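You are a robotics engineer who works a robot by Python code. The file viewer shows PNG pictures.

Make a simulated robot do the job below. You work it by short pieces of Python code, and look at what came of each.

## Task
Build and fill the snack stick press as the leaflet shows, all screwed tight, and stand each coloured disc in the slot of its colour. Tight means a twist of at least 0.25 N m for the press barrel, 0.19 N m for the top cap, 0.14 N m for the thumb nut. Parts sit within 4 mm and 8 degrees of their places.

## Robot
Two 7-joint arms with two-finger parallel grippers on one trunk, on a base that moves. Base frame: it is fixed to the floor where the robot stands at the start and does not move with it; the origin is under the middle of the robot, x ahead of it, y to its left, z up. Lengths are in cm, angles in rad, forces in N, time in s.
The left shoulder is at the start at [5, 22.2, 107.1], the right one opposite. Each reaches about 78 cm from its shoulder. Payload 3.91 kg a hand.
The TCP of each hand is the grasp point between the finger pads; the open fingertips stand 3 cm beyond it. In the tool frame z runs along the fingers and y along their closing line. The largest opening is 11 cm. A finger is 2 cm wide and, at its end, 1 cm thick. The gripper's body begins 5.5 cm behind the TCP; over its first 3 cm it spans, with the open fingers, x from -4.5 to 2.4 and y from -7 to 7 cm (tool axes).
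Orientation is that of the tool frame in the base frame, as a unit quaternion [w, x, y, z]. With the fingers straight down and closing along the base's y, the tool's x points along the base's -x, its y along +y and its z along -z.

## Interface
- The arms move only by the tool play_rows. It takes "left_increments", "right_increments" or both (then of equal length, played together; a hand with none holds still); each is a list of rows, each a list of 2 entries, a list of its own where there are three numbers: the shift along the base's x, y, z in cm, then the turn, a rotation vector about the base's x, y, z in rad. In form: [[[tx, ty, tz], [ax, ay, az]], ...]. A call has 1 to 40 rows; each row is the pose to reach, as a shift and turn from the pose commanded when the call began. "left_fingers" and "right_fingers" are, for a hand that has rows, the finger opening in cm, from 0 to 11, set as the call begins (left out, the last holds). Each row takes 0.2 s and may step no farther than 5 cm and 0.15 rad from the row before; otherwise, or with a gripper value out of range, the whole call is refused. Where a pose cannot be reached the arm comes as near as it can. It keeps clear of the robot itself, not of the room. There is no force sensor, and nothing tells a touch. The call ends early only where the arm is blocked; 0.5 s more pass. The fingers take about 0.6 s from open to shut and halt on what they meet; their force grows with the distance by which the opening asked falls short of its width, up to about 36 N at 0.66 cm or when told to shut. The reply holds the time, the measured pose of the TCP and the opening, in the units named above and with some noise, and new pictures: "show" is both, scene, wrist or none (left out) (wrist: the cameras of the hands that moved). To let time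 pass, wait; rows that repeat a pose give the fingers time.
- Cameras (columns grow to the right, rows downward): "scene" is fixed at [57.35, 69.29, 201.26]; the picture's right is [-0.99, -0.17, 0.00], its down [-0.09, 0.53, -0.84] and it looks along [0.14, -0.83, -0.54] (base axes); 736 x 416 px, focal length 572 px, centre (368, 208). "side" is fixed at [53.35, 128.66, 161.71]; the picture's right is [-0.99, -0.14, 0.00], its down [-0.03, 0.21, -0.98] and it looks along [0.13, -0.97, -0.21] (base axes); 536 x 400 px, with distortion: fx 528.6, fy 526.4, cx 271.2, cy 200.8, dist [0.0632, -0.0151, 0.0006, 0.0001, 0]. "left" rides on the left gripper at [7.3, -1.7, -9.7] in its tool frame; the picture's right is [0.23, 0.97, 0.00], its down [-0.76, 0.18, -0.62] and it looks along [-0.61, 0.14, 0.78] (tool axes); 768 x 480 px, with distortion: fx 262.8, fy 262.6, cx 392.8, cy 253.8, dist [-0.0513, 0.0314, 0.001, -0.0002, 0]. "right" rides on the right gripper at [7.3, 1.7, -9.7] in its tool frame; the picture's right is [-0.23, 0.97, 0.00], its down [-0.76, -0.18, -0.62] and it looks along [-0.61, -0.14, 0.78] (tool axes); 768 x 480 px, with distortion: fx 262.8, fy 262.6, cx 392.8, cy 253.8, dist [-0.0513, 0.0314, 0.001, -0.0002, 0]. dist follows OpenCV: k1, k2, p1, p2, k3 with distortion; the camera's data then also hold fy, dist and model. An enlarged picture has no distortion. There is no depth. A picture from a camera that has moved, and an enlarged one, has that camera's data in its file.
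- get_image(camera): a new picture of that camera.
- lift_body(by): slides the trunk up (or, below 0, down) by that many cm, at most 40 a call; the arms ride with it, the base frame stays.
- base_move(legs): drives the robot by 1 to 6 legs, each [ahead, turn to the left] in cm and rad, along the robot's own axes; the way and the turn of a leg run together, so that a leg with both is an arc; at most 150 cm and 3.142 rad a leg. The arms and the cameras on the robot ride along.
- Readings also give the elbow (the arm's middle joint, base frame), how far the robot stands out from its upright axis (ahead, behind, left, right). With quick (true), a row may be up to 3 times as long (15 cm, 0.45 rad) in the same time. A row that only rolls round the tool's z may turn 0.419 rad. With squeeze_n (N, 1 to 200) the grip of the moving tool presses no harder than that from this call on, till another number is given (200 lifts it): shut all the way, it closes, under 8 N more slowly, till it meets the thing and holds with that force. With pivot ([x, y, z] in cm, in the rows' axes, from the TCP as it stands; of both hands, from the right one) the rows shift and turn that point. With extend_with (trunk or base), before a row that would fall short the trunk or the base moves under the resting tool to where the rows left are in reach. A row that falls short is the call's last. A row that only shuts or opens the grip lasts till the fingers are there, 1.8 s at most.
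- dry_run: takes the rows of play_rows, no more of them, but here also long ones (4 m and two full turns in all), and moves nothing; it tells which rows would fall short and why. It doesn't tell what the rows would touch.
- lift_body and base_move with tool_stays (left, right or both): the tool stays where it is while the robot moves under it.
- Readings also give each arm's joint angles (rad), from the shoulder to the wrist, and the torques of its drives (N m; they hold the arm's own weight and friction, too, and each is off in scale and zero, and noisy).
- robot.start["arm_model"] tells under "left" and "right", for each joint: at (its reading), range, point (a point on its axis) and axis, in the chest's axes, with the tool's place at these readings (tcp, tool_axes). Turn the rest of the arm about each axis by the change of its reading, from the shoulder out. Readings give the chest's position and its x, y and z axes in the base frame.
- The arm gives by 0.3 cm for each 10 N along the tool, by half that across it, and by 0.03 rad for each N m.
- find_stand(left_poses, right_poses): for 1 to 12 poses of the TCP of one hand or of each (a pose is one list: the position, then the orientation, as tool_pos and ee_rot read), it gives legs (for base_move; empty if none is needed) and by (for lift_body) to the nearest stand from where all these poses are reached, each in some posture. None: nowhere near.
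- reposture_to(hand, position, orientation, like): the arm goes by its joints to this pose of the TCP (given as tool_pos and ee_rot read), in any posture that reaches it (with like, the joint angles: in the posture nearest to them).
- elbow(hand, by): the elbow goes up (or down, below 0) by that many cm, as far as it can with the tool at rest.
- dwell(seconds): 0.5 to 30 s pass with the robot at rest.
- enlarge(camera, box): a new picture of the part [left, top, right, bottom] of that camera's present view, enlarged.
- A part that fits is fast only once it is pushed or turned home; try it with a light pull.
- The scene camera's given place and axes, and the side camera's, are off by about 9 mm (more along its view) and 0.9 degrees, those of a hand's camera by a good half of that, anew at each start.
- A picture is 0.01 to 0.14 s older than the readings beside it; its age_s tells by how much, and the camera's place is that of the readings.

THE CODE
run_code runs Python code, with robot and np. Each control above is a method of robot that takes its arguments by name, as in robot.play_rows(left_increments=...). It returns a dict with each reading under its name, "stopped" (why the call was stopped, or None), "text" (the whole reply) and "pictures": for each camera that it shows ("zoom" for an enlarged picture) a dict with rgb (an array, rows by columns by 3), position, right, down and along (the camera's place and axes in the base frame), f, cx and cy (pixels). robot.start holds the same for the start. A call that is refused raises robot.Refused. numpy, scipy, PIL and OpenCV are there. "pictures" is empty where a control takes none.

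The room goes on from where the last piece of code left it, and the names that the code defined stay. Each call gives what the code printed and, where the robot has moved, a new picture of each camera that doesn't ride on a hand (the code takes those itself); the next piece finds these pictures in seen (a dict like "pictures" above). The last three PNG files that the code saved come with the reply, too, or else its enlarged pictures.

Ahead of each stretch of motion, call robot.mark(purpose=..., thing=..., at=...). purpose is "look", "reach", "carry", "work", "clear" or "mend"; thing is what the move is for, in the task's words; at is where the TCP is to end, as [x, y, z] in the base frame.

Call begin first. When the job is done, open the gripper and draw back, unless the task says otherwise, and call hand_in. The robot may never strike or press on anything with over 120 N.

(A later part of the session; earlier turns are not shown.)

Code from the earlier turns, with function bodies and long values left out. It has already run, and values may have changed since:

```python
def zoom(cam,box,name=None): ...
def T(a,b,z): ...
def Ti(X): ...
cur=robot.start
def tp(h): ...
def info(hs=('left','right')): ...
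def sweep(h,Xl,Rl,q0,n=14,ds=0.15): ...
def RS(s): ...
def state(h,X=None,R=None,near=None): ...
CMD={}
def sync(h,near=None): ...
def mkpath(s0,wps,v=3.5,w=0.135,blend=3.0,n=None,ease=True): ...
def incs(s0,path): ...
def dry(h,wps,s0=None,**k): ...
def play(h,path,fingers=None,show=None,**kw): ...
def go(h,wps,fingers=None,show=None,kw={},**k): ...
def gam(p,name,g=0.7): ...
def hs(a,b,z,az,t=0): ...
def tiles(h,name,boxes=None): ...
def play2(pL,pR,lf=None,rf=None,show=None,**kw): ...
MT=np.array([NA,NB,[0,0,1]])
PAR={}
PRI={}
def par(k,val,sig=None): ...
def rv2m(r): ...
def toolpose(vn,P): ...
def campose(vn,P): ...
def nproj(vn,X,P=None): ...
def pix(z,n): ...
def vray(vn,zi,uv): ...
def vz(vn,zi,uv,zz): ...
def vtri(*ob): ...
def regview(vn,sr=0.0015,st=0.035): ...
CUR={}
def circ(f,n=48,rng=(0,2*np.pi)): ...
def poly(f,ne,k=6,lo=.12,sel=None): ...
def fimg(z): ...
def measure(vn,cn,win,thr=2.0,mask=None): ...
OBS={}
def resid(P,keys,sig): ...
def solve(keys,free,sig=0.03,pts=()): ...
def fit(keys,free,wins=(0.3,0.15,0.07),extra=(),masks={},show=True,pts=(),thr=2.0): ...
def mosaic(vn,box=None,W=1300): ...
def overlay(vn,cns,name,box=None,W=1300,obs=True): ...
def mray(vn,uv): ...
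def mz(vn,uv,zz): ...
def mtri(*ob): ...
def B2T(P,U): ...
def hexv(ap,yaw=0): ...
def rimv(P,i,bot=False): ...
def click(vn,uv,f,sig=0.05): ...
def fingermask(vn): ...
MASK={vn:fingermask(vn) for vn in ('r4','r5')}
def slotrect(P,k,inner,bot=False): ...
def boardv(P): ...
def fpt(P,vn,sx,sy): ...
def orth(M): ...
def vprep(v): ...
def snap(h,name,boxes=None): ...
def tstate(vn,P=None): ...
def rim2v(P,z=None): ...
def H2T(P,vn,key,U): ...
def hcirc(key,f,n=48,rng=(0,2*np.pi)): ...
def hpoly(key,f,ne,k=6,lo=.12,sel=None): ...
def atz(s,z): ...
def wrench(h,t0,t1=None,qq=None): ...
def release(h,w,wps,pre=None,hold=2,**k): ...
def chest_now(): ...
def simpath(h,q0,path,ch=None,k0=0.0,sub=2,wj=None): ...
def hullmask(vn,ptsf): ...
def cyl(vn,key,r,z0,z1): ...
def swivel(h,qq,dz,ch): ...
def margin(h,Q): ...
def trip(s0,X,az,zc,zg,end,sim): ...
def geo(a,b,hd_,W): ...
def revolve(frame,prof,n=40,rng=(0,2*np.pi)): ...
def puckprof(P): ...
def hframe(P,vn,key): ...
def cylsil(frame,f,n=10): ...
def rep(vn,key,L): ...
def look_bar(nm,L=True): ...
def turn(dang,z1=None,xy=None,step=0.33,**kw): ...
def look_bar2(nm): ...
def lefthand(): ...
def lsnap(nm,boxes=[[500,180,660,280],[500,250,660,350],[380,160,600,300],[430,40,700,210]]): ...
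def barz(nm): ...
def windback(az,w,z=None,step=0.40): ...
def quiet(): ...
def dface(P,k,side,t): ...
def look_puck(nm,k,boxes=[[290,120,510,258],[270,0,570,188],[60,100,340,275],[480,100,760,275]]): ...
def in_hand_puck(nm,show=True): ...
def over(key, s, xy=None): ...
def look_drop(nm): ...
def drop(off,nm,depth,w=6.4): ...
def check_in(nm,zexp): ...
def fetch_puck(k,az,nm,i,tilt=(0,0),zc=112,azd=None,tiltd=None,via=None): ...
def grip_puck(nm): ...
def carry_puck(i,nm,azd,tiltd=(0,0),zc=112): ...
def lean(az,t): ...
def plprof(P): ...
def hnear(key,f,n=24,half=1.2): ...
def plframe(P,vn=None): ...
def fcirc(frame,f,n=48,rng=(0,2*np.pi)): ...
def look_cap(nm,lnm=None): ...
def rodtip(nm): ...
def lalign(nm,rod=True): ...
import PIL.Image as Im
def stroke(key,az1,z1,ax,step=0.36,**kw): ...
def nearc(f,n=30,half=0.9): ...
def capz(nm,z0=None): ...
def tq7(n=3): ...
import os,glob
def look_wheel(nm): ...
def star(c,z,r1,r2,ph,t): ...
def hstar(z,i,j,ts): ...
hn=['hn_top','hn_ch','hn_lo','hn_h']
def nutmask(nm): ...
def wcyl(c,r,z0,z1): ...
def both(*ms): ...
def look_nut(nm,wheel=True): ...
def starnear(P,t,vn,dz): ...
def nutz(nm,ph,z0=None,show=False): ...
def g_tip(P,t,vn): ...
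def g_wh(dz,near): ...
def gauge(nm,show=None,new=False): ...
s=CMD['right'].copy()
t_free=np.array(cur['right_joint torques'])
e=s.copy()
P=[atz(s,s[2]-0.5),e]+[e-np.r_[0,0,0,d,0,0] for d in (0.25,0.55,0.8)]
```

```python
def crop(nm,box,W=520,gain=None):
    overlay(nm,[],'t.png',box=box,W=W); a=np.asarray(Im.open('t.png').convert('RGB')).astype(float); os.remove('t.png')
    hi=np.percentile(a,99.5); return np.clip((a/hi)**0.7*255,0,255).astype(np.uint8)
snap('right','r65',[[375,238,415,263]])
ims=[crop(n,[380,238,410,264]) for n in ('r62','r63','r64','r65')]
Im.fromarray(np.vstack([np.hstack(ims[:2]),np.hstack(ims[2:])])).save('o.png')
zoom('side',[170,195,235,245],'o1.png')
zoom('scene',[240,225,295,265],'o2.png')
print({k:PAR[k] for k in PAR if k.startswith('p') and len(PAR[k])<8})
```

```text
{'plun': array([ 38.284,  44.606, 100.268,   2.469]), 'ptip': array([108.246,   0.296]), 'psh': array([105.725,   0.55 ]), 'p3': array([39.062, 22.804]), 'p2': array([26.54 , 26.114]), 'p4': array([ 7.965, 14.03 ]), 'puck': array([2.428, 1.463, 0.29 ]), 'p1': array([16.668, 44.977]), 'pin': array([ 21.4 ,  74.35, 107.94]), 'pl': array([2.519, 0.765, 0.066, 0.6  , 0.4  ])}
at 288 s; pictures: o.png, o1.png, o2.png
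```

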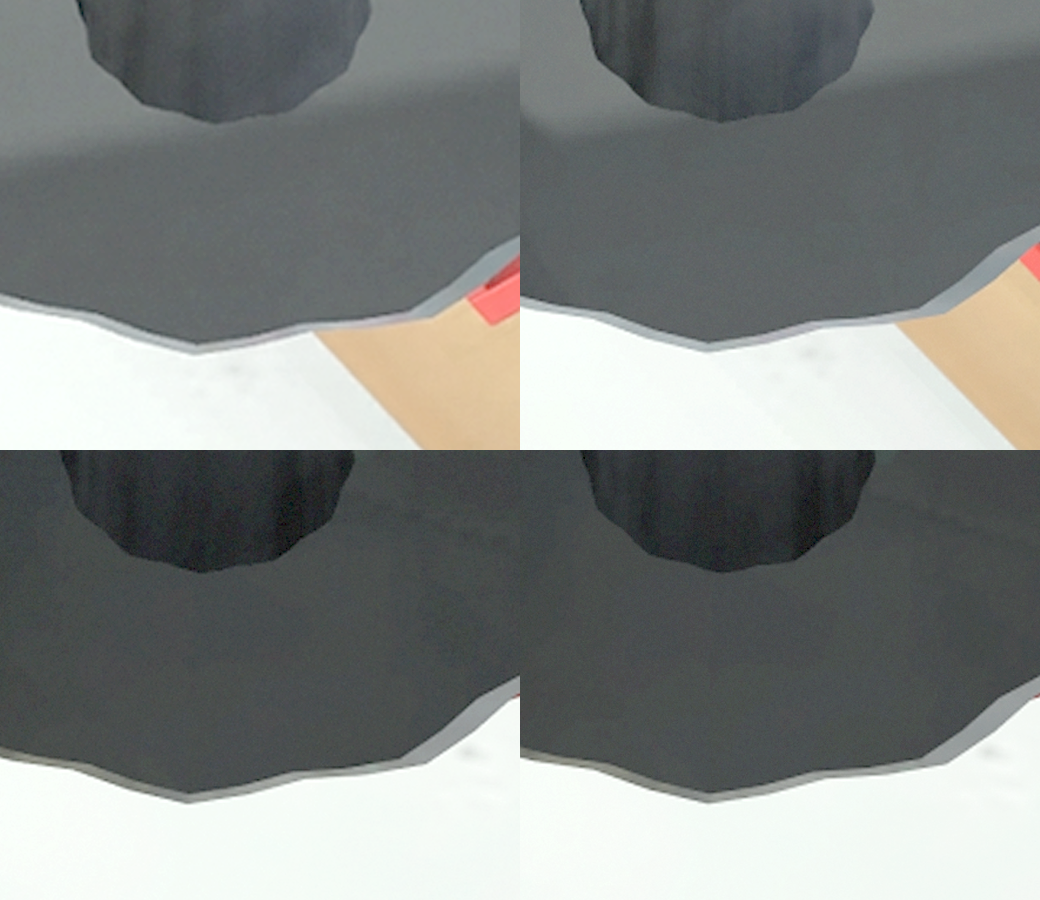

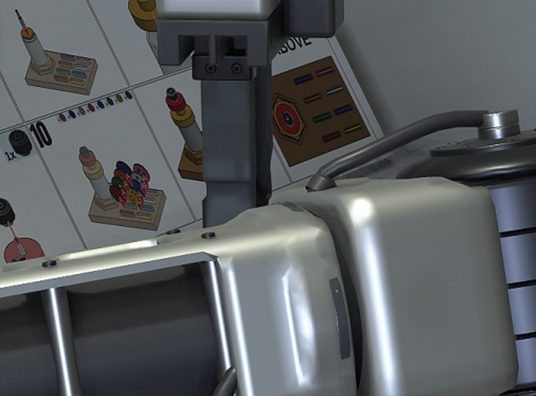

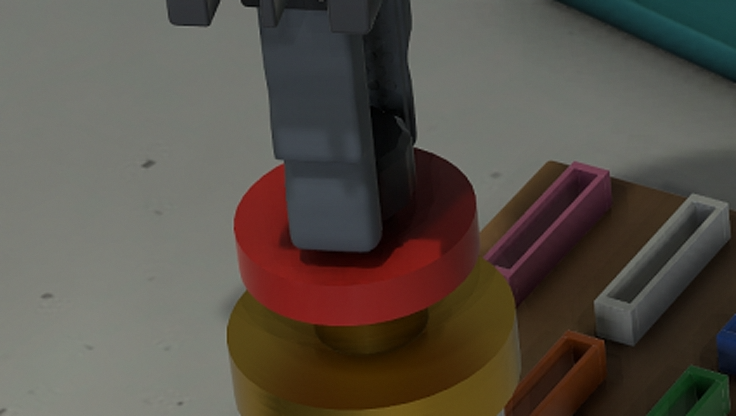

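```python
snap('right','r66',[[370,218,418,248]])
ims=[crop(n,[381,224,405,242],W=600) for n in ('r61','r62','r63','r66')]
Im.fromarray(np.vstack([np.hstack(ims[:2]),np.hstack(ims[2:])])).save('o.png')
```

```text
at 288 s; pictures: o.png
```

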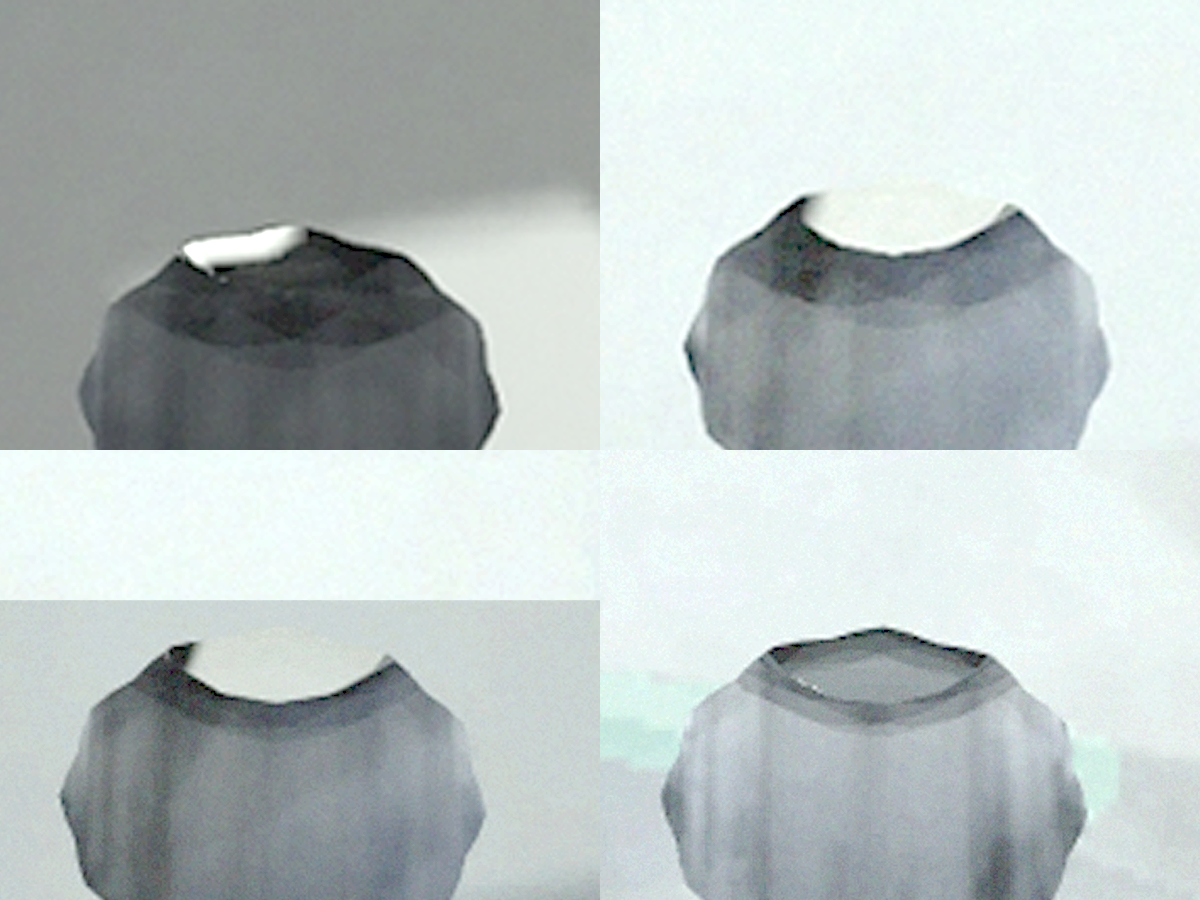

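```python
s=CMD['right'].copy()
e=s.copy(); e[2]=117.55
P=[atz(s,117.9),e]+[e-np.r_[0,0,0,d,0,0] for d in (0.17,0.34)]
play('right',P,fingers=0,squeeze_n=200); print(cur['right_joint torques'],wrench('right',t_free), Ti(tp('left')))
gauge('r67',new=True)
snap('right','r68',[[370,218,418,248]])
ims=[crop(n,[381,222,405,244],W=600) for n in ('r66','r68')]
Im.fromarray(np.hstack(ims)).save('o.png')
lsnap('l48',[[600,310,700,372],[560,280,660,342]]); overlay('l48',['wL_t','wL_b'],'o1.png',box=[560,280,700,372],W=1000)
```

```text
right at [ 21.439  74.43  119.03    0.222   0.017   0.012] err [0.109 0.1   1.48  0.002 0.017 0.012] w 2.81 elb [  7.892  48.74  139.2  ] q [ 2.222 -0.201 -1.77   1.271 -0.869  1.468  0.922]
[2.08, -0.87, -2.05, 2.19, 0.08, -0.14, 0.11] [  0.491  -1.813 -29.467   0.469  -0.02   -0.179] [ 26.831  81.416 103.73 ]
r67 hn [ 0.104  0.001  1.33  -0.002  0.008 -0.002] tip depth 0.809 12 wheel [-0.105  0.079  2.302 -0.004  0.001] ecc(table) [-0.12   0.054 -0.001] tilt(table) [-0.004  0.001 -0.   ] nut axis [-0.008 -0.007  1.   ]
at 289 s; pictures: scene, side, o.png, o1.png
```

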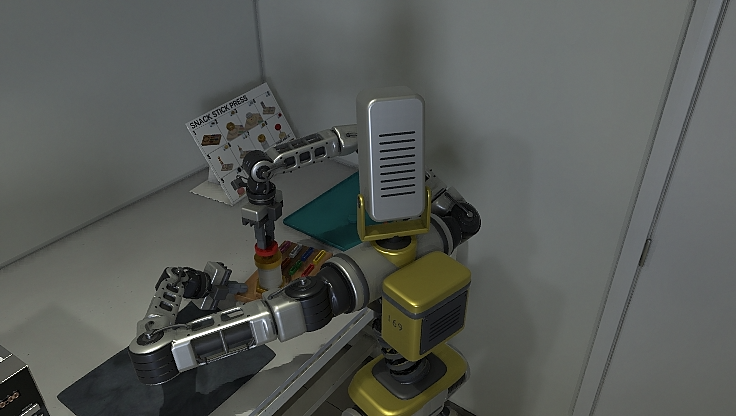

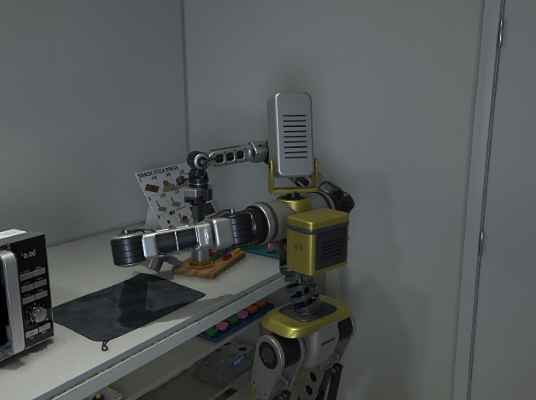

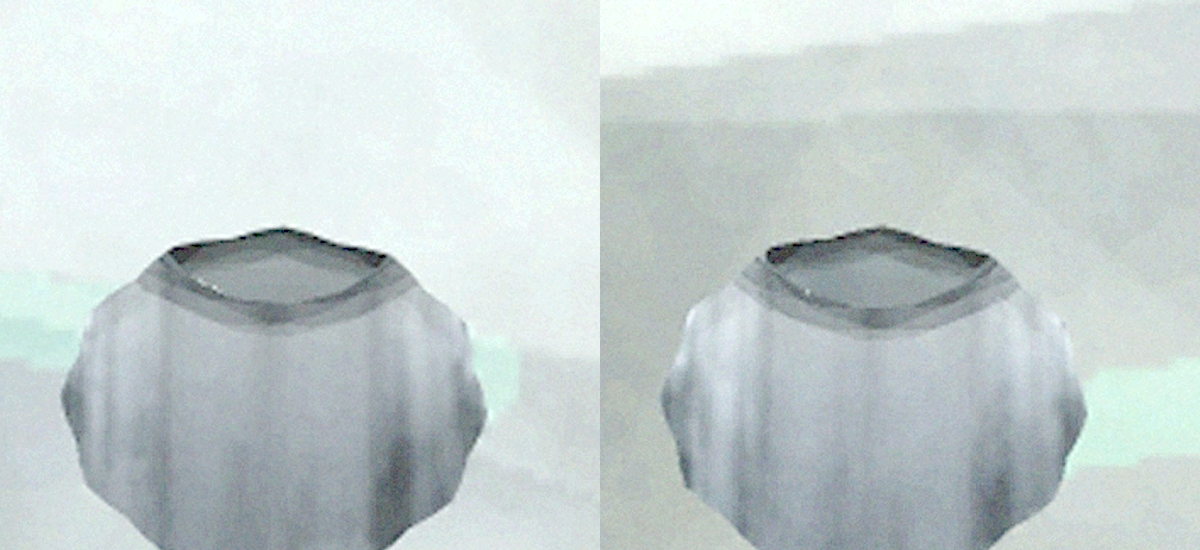

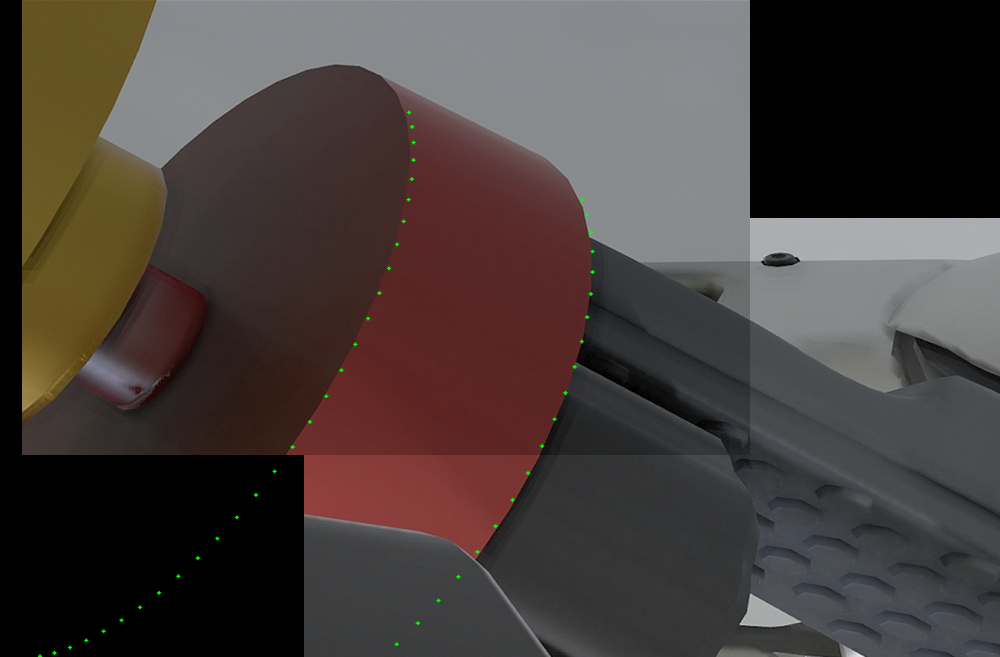

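```python
s=CMD['right'].copy()
play('right',[s-np.r_[0,0,0,d,0,0] for d in (0.25,0.6,0.95,1.2)]); print(cur['right_joint torques'],wrench('right',t_free), Ti(tp('left')))
gauge('r69',new=True)
snap('right','r70',[[370,218,418,248]])
ims=[crop(n,[381,222,405,244],W=600) for n in ('r68','r70')]
Im.fromarray(np.hstack(ims)).save('o.png')
lsnap('l49',[[600,310,700,372],[560,280,660,342]]); overlay('l49',['wL_t','wL_b'],'o1.png',box=[560,280,700,372],W=1000)
```

```text
right at [ 21.474  74.448 119.04   -0.975   0.016   0.004] err [0.144 0.118 1.49  0.005 0.016 0.004] w 2.81 elb [  5.538  50.692 141.97 ] q [ 2.381 -0.253 -1.962  1.264 -0.628  1.361  1.993]
[1.87, -0.24, -1.56, 1.94, 0.0, -0.21, 0.15] [  5.885  -3.623 -27.264   0.773   0.853  -0.216] [ 26.826  81.425 103.73 ]
r69 hn [ 0.103  0.002  1.329 -0.002  0.009 -0.001] tip depth 0.804 12 wheel [-0.102  0.076  2.302 -0.003 -0.001] ecc(table) [0.006 0.127 0.001] tilt(table) [-0.002  0.002  0.   ] nut axis [-0.007 -0.01   1.   ]
at 290 s; pictures: scene, side, o.png, o1.png
```

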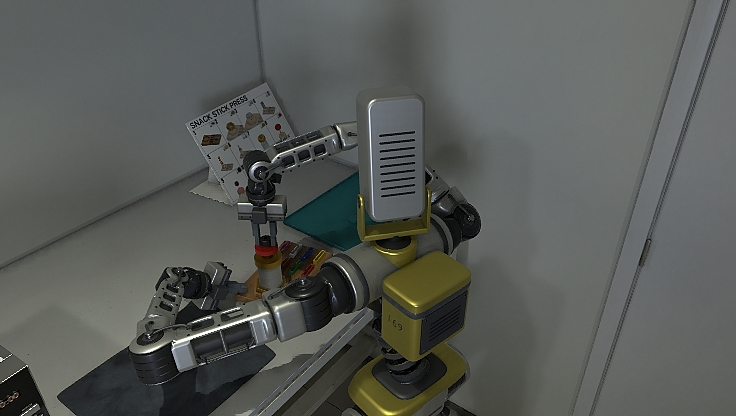

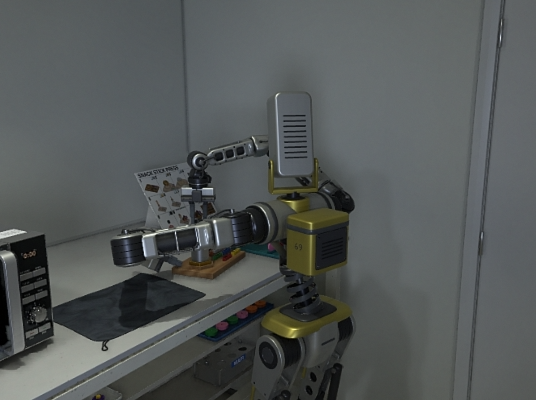

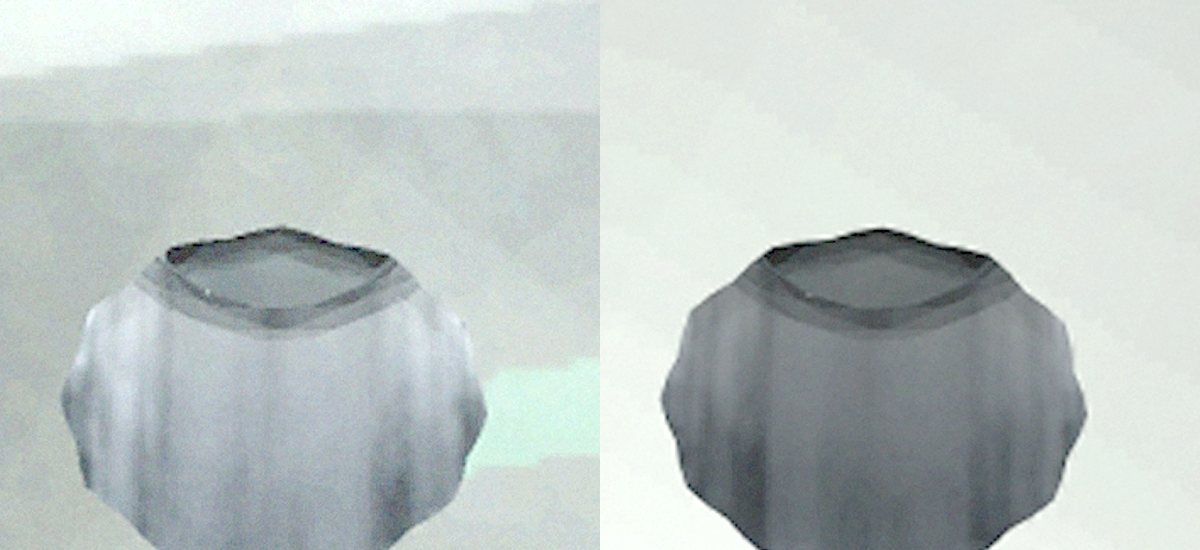

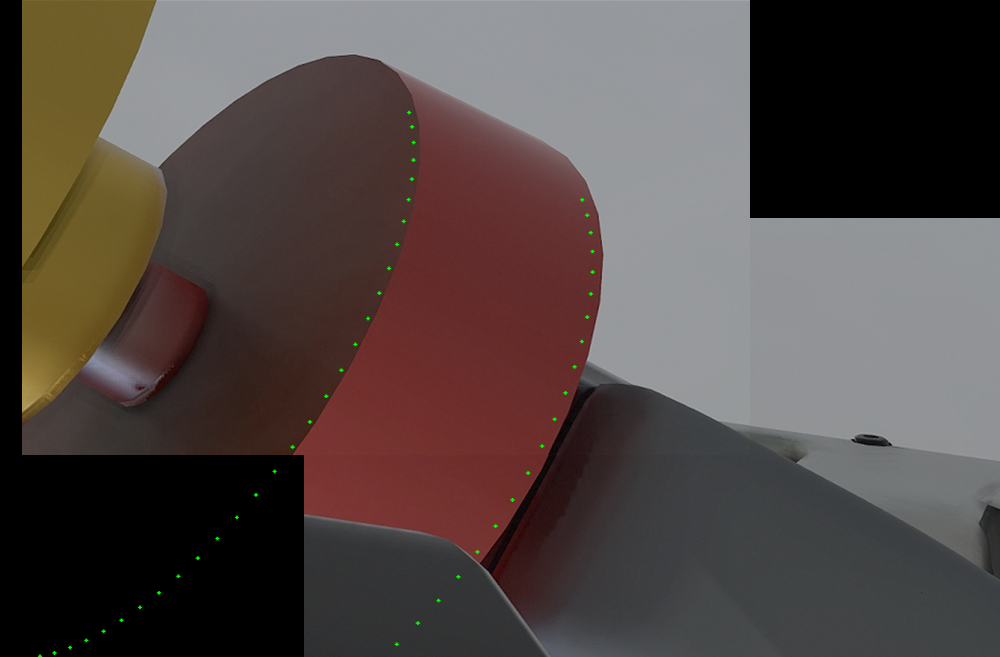

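```python
RA=np.array([21.37,74.39])
def Lpose(phi,dist,z):
    d=np.array([np.cos(phi),np.sin(phi)]); return np.r_[RA-d*dist,z,phi,d*np.pi/2]
for phi in (-1.45,-1.6,-1.75,-1.9):
    Lg=Lpose(phi,1.6,114.9); La=Lpose(phi,7.8,114.9)
    s0=CMD['left'].copy(); up=s0.copy(); up[:3]+=[0.3,1.8,3.0]
    wps=[up,La,Lg]; P=mkpath(s0,wps)
    Q=simpath('left',np.array(cur['left_joint angles']),P)
    print(phi,len(P),np.round(Q[-1],2),np.round(Q[:,:7].min(0),2),np.round(Q[:,:7].max(0),2))
    print(np.round(MT@RS(Lg).as_matrix(),2).tolist())
print(robot.start['arm_model']['left'])
```

```text
-1.45 15 [  1.44   1.55  -1.74   2.33   0.24   0.46  -2.06   2.84 117.94 121.4    0.  ] [ 1.32  1.38 -1.74  1.9  -0.71  0.46 -2.06] [ 1.44  1.72 -1.52  2.33  0.24  1.    0.21]
[[-0.0, -0.99, 0.12], [-0.0, -0.12, -0.99], [1.0, -0.0, -0.0]]
-1.6 16 [  1.29   1.49  -1.56   2.22   0.09   0.65  -1.9    4.63 117.28 120.85   0.  ] [ 1.28  1.38 -1.57  1.9  -0.71  0.65 -1.9 ] [ 1.38  1.62 -1.5   2.22  0.09  1.01  0.21]
[[-0.0, -1.0, -0.03], [-0.0, 0.03, -1.0], [1.0, -0.0, 0.0]]
-1.75 16 [  1.21   1.41  -1.44   2.1   -0.01   0.83  -1.79   6.65 116.34 119.91   0.  ] [ 1.21  1.38 -1.57  1.9  -0.71  0.83 -1.8 ] [ 1.38  1.51 -1.44  2.1  -0.    1.04  0.21]
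[[0.0, -0.98, -0.18], [0.0, 0.18, -0.98], [1.0, 0.0, 0.0]]
-1.9 16 [  1.17   1.31  -1.36   1.99  -0.08   1.    -1.72   8.8  115.07 118.75   0.  ] [ 1.17  1.31 -1.57  1.84 -0.71  1.   -1.72] [ 1.38  1.4  -1.36  1.99 -0.07  1.19  0.21]
[[0.0, -0.95, -0.32], [-0.0, 0.32, -0.95], [1.0, 0.0, -0.0]]
{'at': [2.42322, 0.05306, -1.33134, 1.24442, -0.76986, 2.00992, -1.65178], 'range': [[-1.15192, 2.96706], [-0.40143, 2.56563], [-2.56563, 2.56563], [0.03491, 2.51327], [-2.86234, 2.86234], [-2.00713, 2.00713], [-3.00197, 3.00197]], 'point': [[5.0, 15.78, 0.0], [5.0, 22.22, 0.0], [10.87, 22.7, 6.71], [24.27, 21.86, 22.76], [26.29, 14.27, 27.98], [27.73, -3.39, 36.32], [27.73, -3.4, 30.82]], 'axis': [[0.0, -1.0, 0.0], [-0.7528, 0.0, 0.6582], [-0.6573, -0.053, -0.7518], [0.7396, -0.2368, -0.63], [-0.0737, 0.9019, -0.4255], [0.9967, 0.0814, -0.0001], [0.0001, 0.0004, 1.0]], 'slides': [False, False, False, False, False, False, False], 'tcp': [27.73, -3.4, 17.32], 'tool_axes': [[-1.0, -0.0004, 0.0001], [-0.0004, 1.0, -0.0004], [-0.0001, -0.0004, -1.0]]}
at 290 s; pictures: none, as the robot has not moved
```

```python
robot.mark(purpose='work',thing='thumb nut',at=T(21.25,74.35,121.35).tolist())
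s=CMD['right'].copy(); ax=np.array([21.31,74.33])
P=[]
for z,az in ((118.4,-0.98),(119.15,-0.95),(119.9,-0.82),(120.6,-0.68),(121.1,-0.55),(121.35,-0.46)):
    e=s.copy(); e[2]=z; e[3]=az; P.append(over('hn',e,ax))
play('right',P,fingers=0,squeeze_n=200); print(cur['right_joint torques']); t_free=np.array(cur['right_joint torques'])
capz('l50',110.38)
gauge('r71',new=True)
lsnap('l51',[[540,260,720,372]]); overlay('l51',['capnear','captopn'],'o1.png',box=[540,260,720,372],W=1000)
```

```text
right at [ 21.269  74.434 121.57   -0.462   0.006   0.004] err [ 0.05   0.057  0.22  -0.002  0.006  0.004] w 2.81 elb [  6.044  49.95  141.27 ] q [ 2.334 -0.227 -1.841  1.211 -0.719  1.482  1.522]
[10.09, 5.33, 4.21, -4.03, 0.17, -0.05, 0.06]
l50 cap bottom [110.381] 30 24
r71 hn [ 0.105  0.001  1.327 -0.002  0.008 -0.001] tip depth 0.81 12 wheel [-0.106  0.075  2.317 -0.005 -0.   ] ecc(table) [-0.061  0.114  0.   ] tilt(table) [-0.004  0.002  0.   ] nut axis [ 0.003 -0.002  1.   ]
at 292 s; pictures: scene, side, o1.png
```

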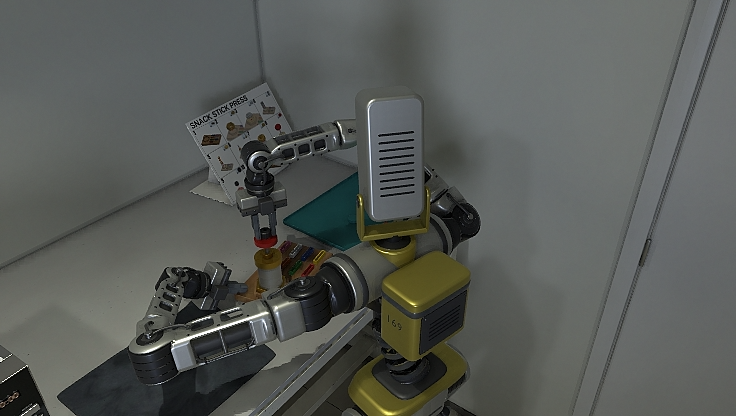

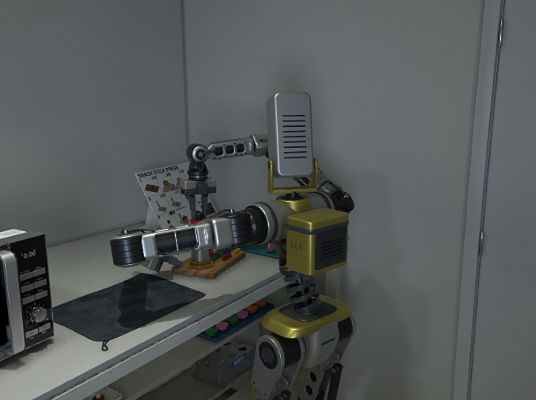

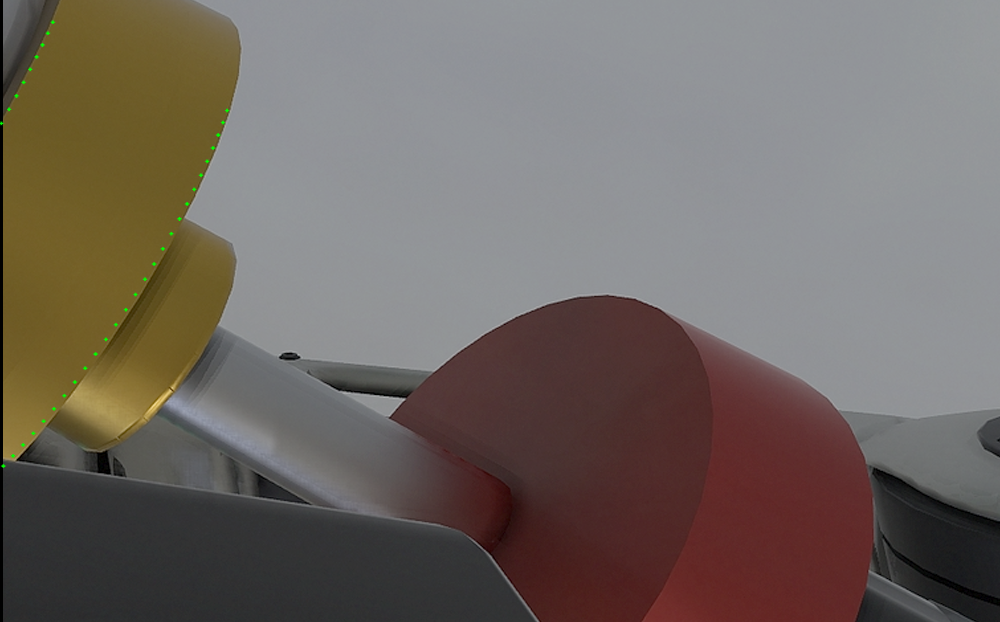

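```python
PAR['whL'][2]=117.8
fit([('l51','wL_t'),('l51','wL_b')],['whL'],wins=(0.3,0.15,0.08,0.04),thr=3)
zb=PAR['whL'][2]-1.187; zg=(zb+113.35)/2; print(zb,zg)
phi=-1.8; Lg=Lpose(phi,1.6,zg); La=Lpose(phi,7.6,zg)
robot.mark(purpose='reach',thing='plunger rod',at=T(*Lg[:3]).tolist())
s0=CMD['left'].copy(); up=s0.copy(); up[:3]+=[0.3,1.6,3.0]
P=mkpath(s0,[up,La])
# clearance of the open fingertips from the press on the way
mn=9
for s in P:
    Rt=MT@RS(s).as_matrix()
    for x in (-1,1):
        for y in (-2.5,2.5):
            p=s[:3]+Rt@np.array([x,y,3]); mn=min(mn,np.linalg.norm(p[:2]-RA)); 
    print(np.round(s[:3],1),round(mn,1),round(min((s[:3]+Rt@np.array([x,y,3]))[2] for x in (-1,1) for y in (-2.5,2.5)),1),end=' | ')
print(dry('left',[up,La]) is None)
```

```text
median resid 0.0174 n 18
  whL [ 21.3656  74.3851 117.7458] +- [0.028 0.029 0.024]
116.55882863237568 114.95441431618784
[ 26.9  82.2 105. ] 5.7 101.3 | [ 26.7  82.7 106.6] 5.7 102.8 | [ 26.4  82.7 107.5] 5.7 103.8 | [ 26.1  82.7 108.3] 5.6 104.6 | [ 25.9  82.6 109. ] 5.5 105.3 | [ 25.5  82.5 109.6] 5.4 106.1 | [ 25.2  82.4 110.3] 5.2 106.9 | [ 24.9  82.3 111. ] 5.0 107.8 | [ 24.6  82.3 111.6] 4.9 108.7 | [ 24.3  82.2 112.3] 4.9 109.6 | [ 24.   82.1 112.9] 4.9 110.6 | [ 23.7  82.  113.6] 4.9 111.7 | [ 23.4  81.9 114.2] 4.9 112.7 | [ 23.2  81.8 114.7] 4.9 113.6 | [ 23.1  81.8 115. ] 4.9 114.0 | 15 rows: every row is in reach
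False
at 292 s; pictures: scene, side
```

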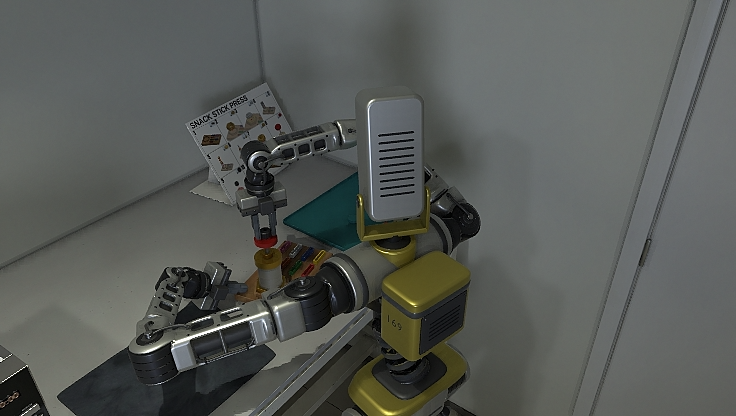

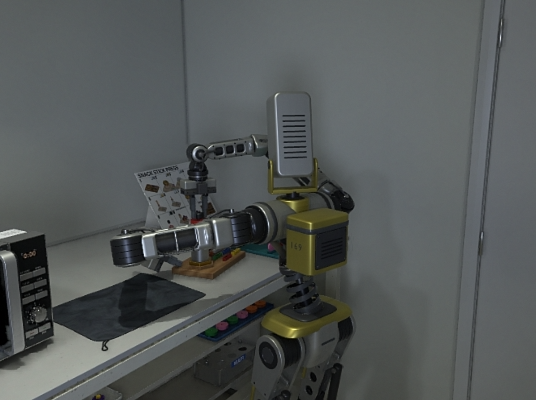

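```python
play('left',P)
snap('left','l52',[[280,120,510,290],[250,40,560,234],[330,160,460,245]]); PRI['v_l52']=(np.zeros(6),np.array([.002]*3+[.15]*3))
par('whT',[21.37,74.385,PAR['whL'][2]],[.05,.05,.05])
CUR['whB']=nearc(lambda P:(*(P['whT']-[0,0,1.187]),2.895),half=1.1)
overlay('l52',['whT','whB','capT','bossT','capnear'],'o1.png',box=[240,30,570,310],W=1200)
print(tstate('l52'))
```

```text
left at [ 23.203  81.891 114.99   -1.795  -0.352  -1.53 ] err [ 0.106  0.1    0.036  0.005  0.005 -0.001] w 0.02 elb [  4.721 117.281 120.31 ] q [ 1.119  1.485 -1.337  1.957 -0.023  1.098 -1.778]
[ 23.168  81.945 114.782  -1.795  -0.353  -1.529]
at 295 s; pictures: scene, side, o1.png
```

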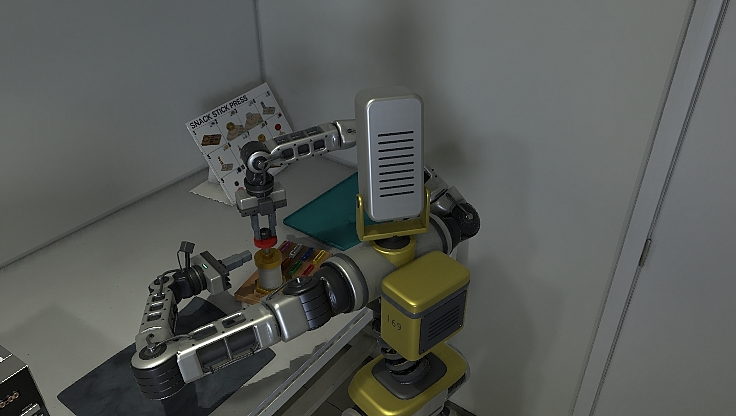

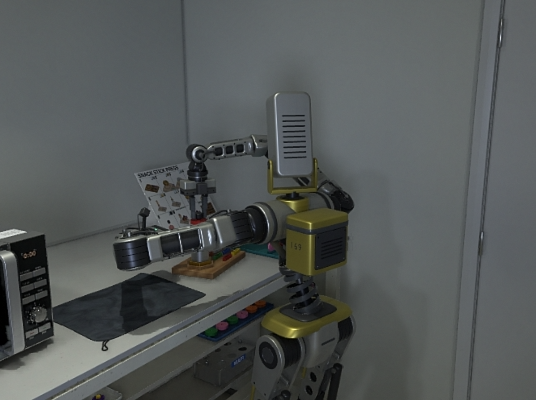

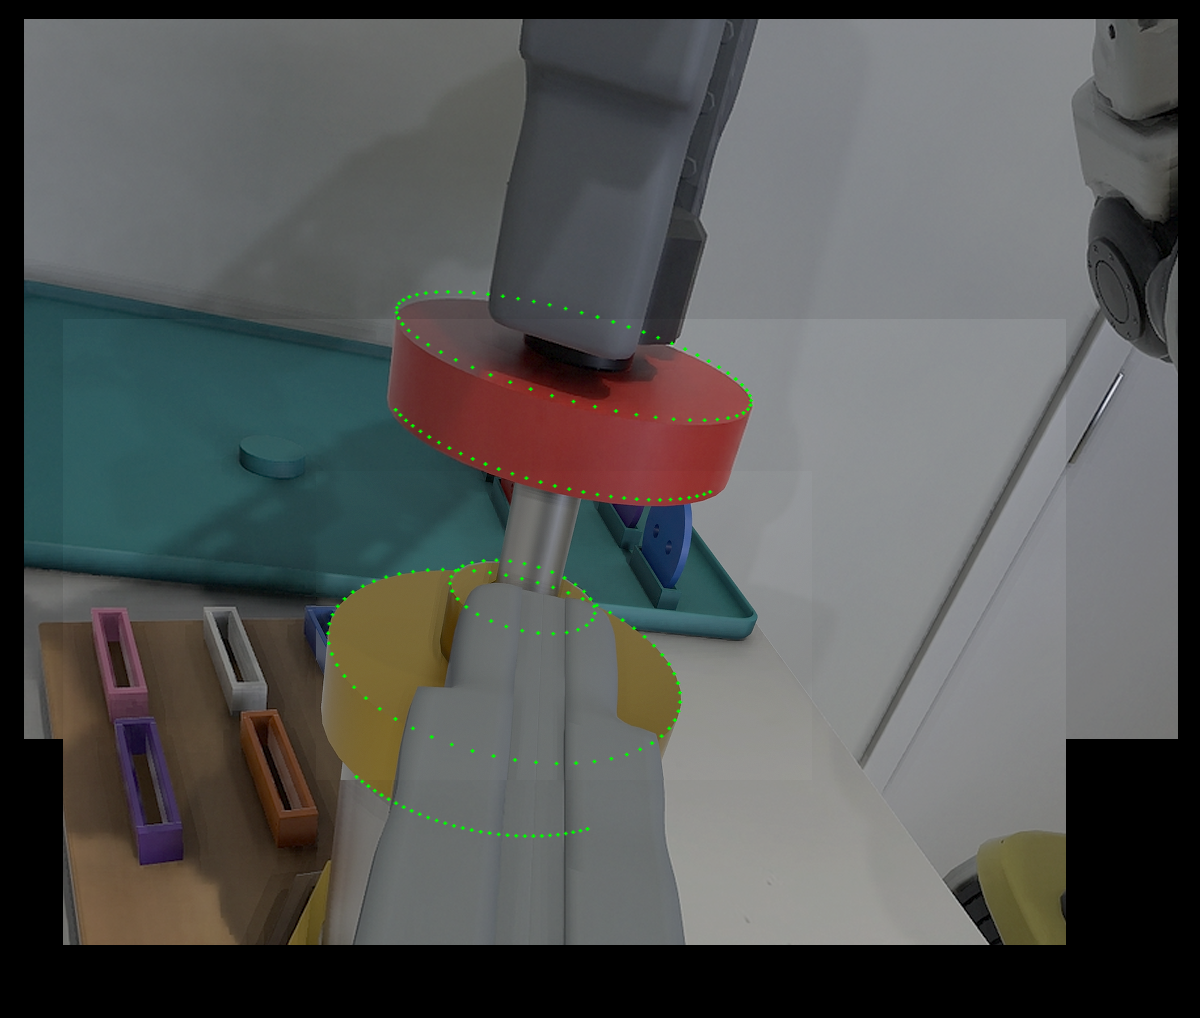

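```python
mk={'l52':MASK['l52']}
fit([('l52','capT')]+[('l52','s0_'+c) for c in ('purple','orange','pink','white')],['v_l52'],wins=(0.2,0.1,0.04),masks=mk)
PRI['whT']=(PAR['whT'].copy(),np.array([.2,.2,.2]))
fit([('l52','whT'),('l52','whB')],['whT'],wins=(0.2,0.1,0.04))
print(tstate('l52'),CMD['left'])
zoom('left',[365,110,435,154],'o2.png')
overlay('l52',['whT','whB','capT','bossT','capnear'],'o1.png',box=[320,90,480,250],W=1000)
```

```text
median resid 0.008 n 84
  v_l52 [-0.0003  0.0001  0.      0.0014 -0.0312  0.0018] +- [0.001 0.002 0.001 0.024 0.077 0.051]
median resid 0.0156 n 81
  whT [ 21.3814  74.4438 117.6798] +- [0.026 0.068 0.023]
[ 23.169  81.914 114.784  -1.795  -0.354  -1.529] [ 23.097  81.791 114.954  -1.8    -0.357  -1.53 ]
at 295 s; pictures: o2.png, o1.png
```

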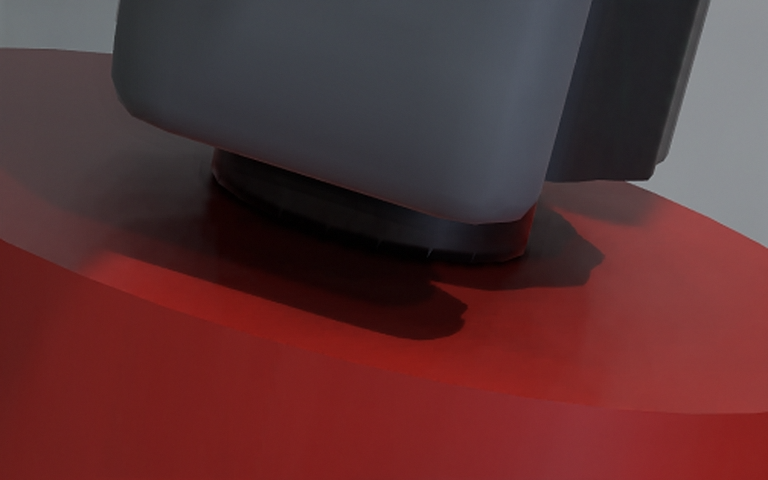

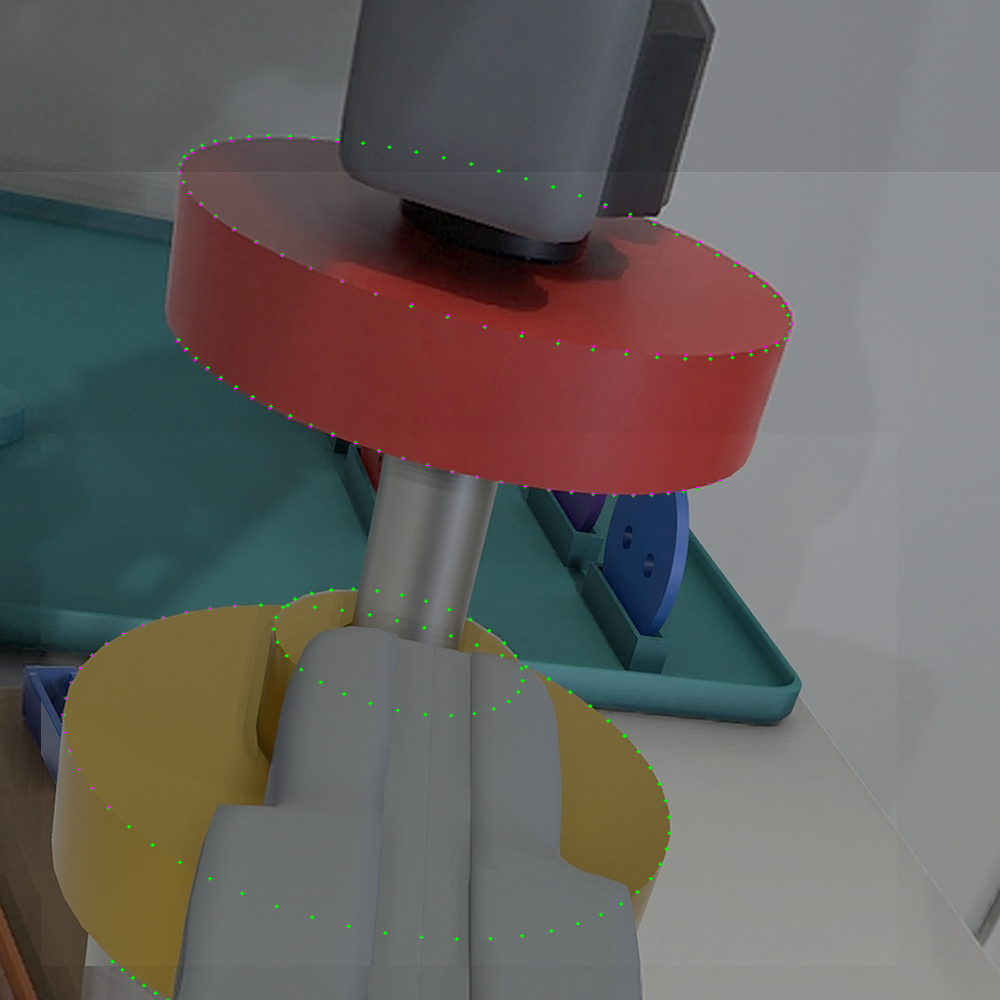

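```python
Lg2=Lg.copy(); Lg2[2]+=0.12; Lg2[:2]+=[-0.06,-0.10]
s0=CMD['left'].copy()
play('left',[s0+(Lg2-s0)*u+np.r_[0,0,0.12*(1-u),0,0,0] for u in (0.08,0.3,0.6,0.87,1.0)],fingers=2.6)
snap('left','l53',[[280,120,510,290],[330,160,460,245]]); PRI['v_l53']=(np.zeros(6),np.array([.002]*3+[.15]*3))
fit([('l53','whT'),('l53','whB')],['v_l53'],wins=(0.2,0.1,0.04))
print(tstate('l53'),CMD['left']); Xt,Rt=toolpose('l53',PAR); print('rod in left tool',Rt.T@(np.r_[RA,114.94]-Xt),Rt.T@(np.r_[PAR['whT'][:2],114.94]-Xt))
overlay('l53',['whT','whB'],'o1.png',box=[280,110,510,300],W=1000)
zoom('scene',[225,222,295,272],'o2.png')
```

```text
left at [ 21.652  75.969 115.     -1.798  -0.355  -1.529] err [-0.022  0.121 -0.074  0.002  0.001  0.   ] w 2.6 elb [  7.401 115.705 119.26 ] q [ 1.171  1.381 -1.389  2.072 -0.044  0.88  -1.763]
median resid 0.0072 n 78
  v_l53 [-0.0001 -0.0005 -0.     -0.003   0.065  -0.1379] +- [0.002 0.002 0.002 0.024 0.04  0.027]
[ 21.648  75.924 114.89   -1.796  -0.356  -1.53 ] [ 21.674  75.848 115.074  -1.8    -0.357  -1.53 ]
rod in left tool [ 0.05  -0.077  1.558] [ 0.05  -0.075  1.503]
at 297 s; pictures: scene, side, o1.png, o2.png
```

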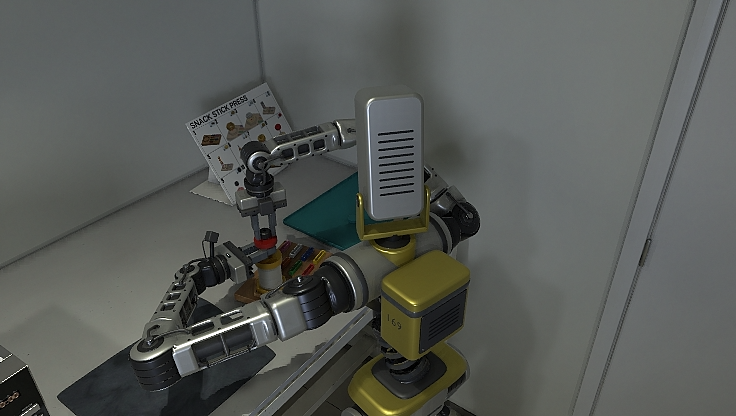

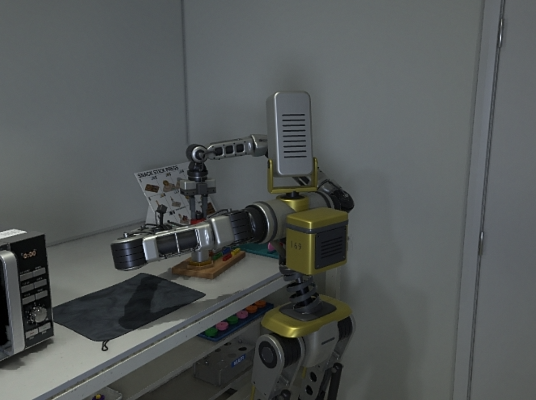

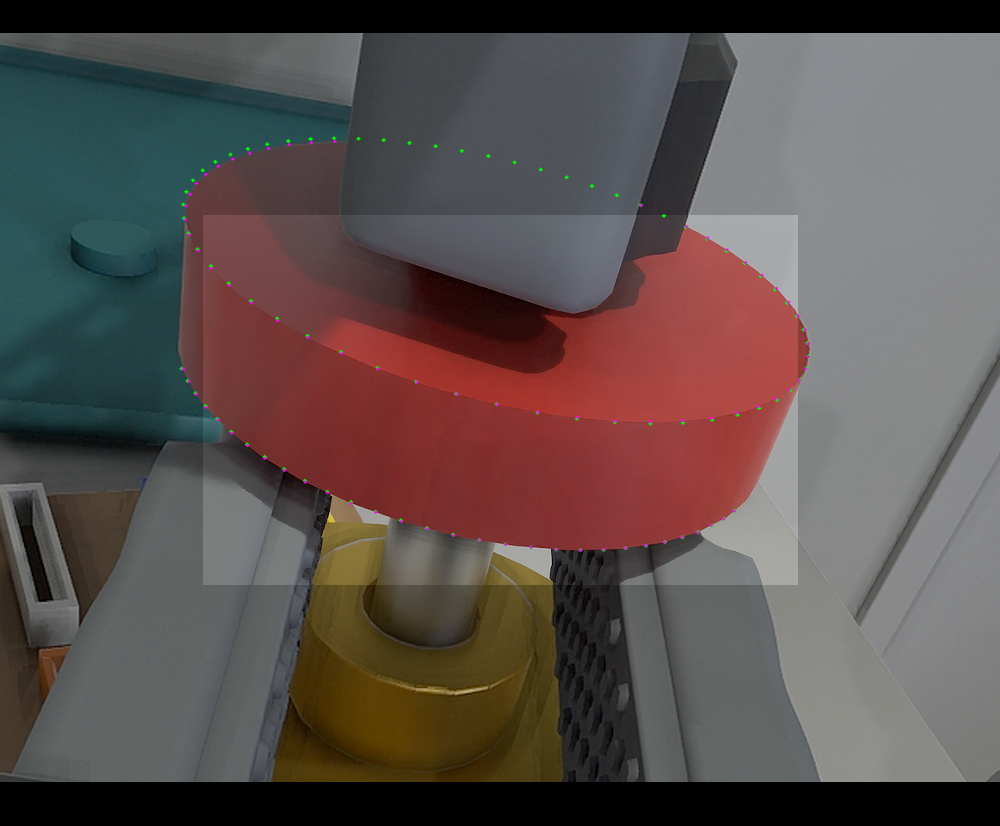

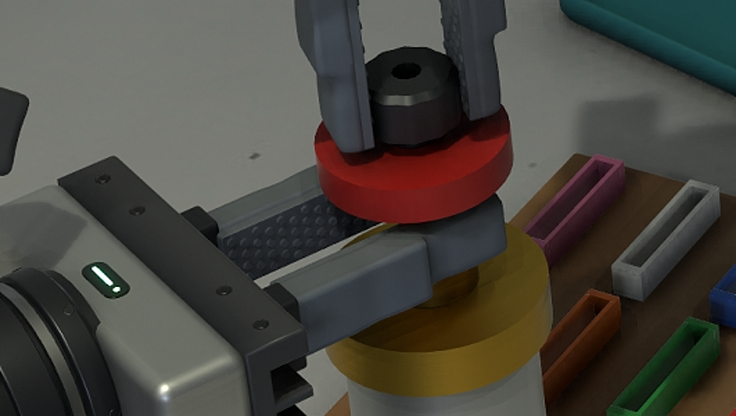

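```python
robot.mark(purpose='work',thing='thumb nut',at=T(*CMD['right'][:3]).tolist())
s=CMD['left'].copy(); s[:2]+=[0.07,-0.015]
play('left',[s],fingers=0,squeeze_n=200)
tl0=np.array(cur['left_joint torques']); tr0=np.array(cur['right_joint torques']); print(tl0,tr0)
gauge('r72',new=True)
s=CMD['right'].copy()
play('right',[over('hn',s-np.r_[0,0,0,d,0,0],ax) for d in (0.1,0.2)]); print(cur['right_joint torques'],cur['left_joint torques'],wrench('right',tr0),wrench('left',tl0))
gauge('r73',new=True)
snap('right','r74',[[370,218,418,248]])
ims=[crop(n,[381,222,405,244],W=600) for n in ('r72','r74')]
Im.fromarray(np.hstack(ims)).save('o.png')
```

```text
left at [ 21.867  75.763 115.04   -1.794  -0.354  -1.532] err [ 0.123 -0.07  -0.034  0.006  0.003 -0.002] w 1.07 elb [  7.343 116.022 119.56 ] q [ 1.171  1.379 -1.388  2.068 -0.044  0.88  -1.761]
[6.87 3.21 5.72 1.9  0.58 0.32 0.  ] [10.09  5.57  4.49 -4.34  0.19 -0.18 -0.03]
r72 hn [ 0.102  0.002  1.332 -0.002  0.008 -0.001] tip depth 0.812 12 wheel [-0.099  0.077  2.318 -0.003 -0.001] ecc(table) [-0.054  0.113  0.001] tilt(table) [-0.003  0.     0.   ] nut axis [ 0.002 -0.004  1.   ]
right at [ 21.425  74.412 121.23   -0.657   0.006  -0.001] err [ 0.195  0.019 -0.12   0.003  0.006 -0.001] w 2.81 elb [  5.954  50.039 141.78 ] q [ 2.356 -0.237 -1.876  1.218 -0.686  1.459  1.703]
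[10.07, 5.77, 3.71, -4.2, 0.14, -0.11, 0.18] [6.92, 2.81, 5.66, 1.74, 0.65, 0.18, -0.01] [-0.141 -1.345 -1.271  0.145 -0.066 -0.211] [ 1.126 -1.318 -0.438 -0.148  0.026 -0.109]
r73 hn [ 0.105  0.002  1.327 -0.002  0.008 -0.001] tip depth 0.812 12 wheel [-0.103  0.077  2.321 -0.003 -0.001] ecc(table) [-0.034  0.123  0.   ] tilt(table) [-0.003  0.001 -0.   ] nut axis [-0.001 -0.001  1.   ]
at 298 s; pictures: scene, side, o.png
```

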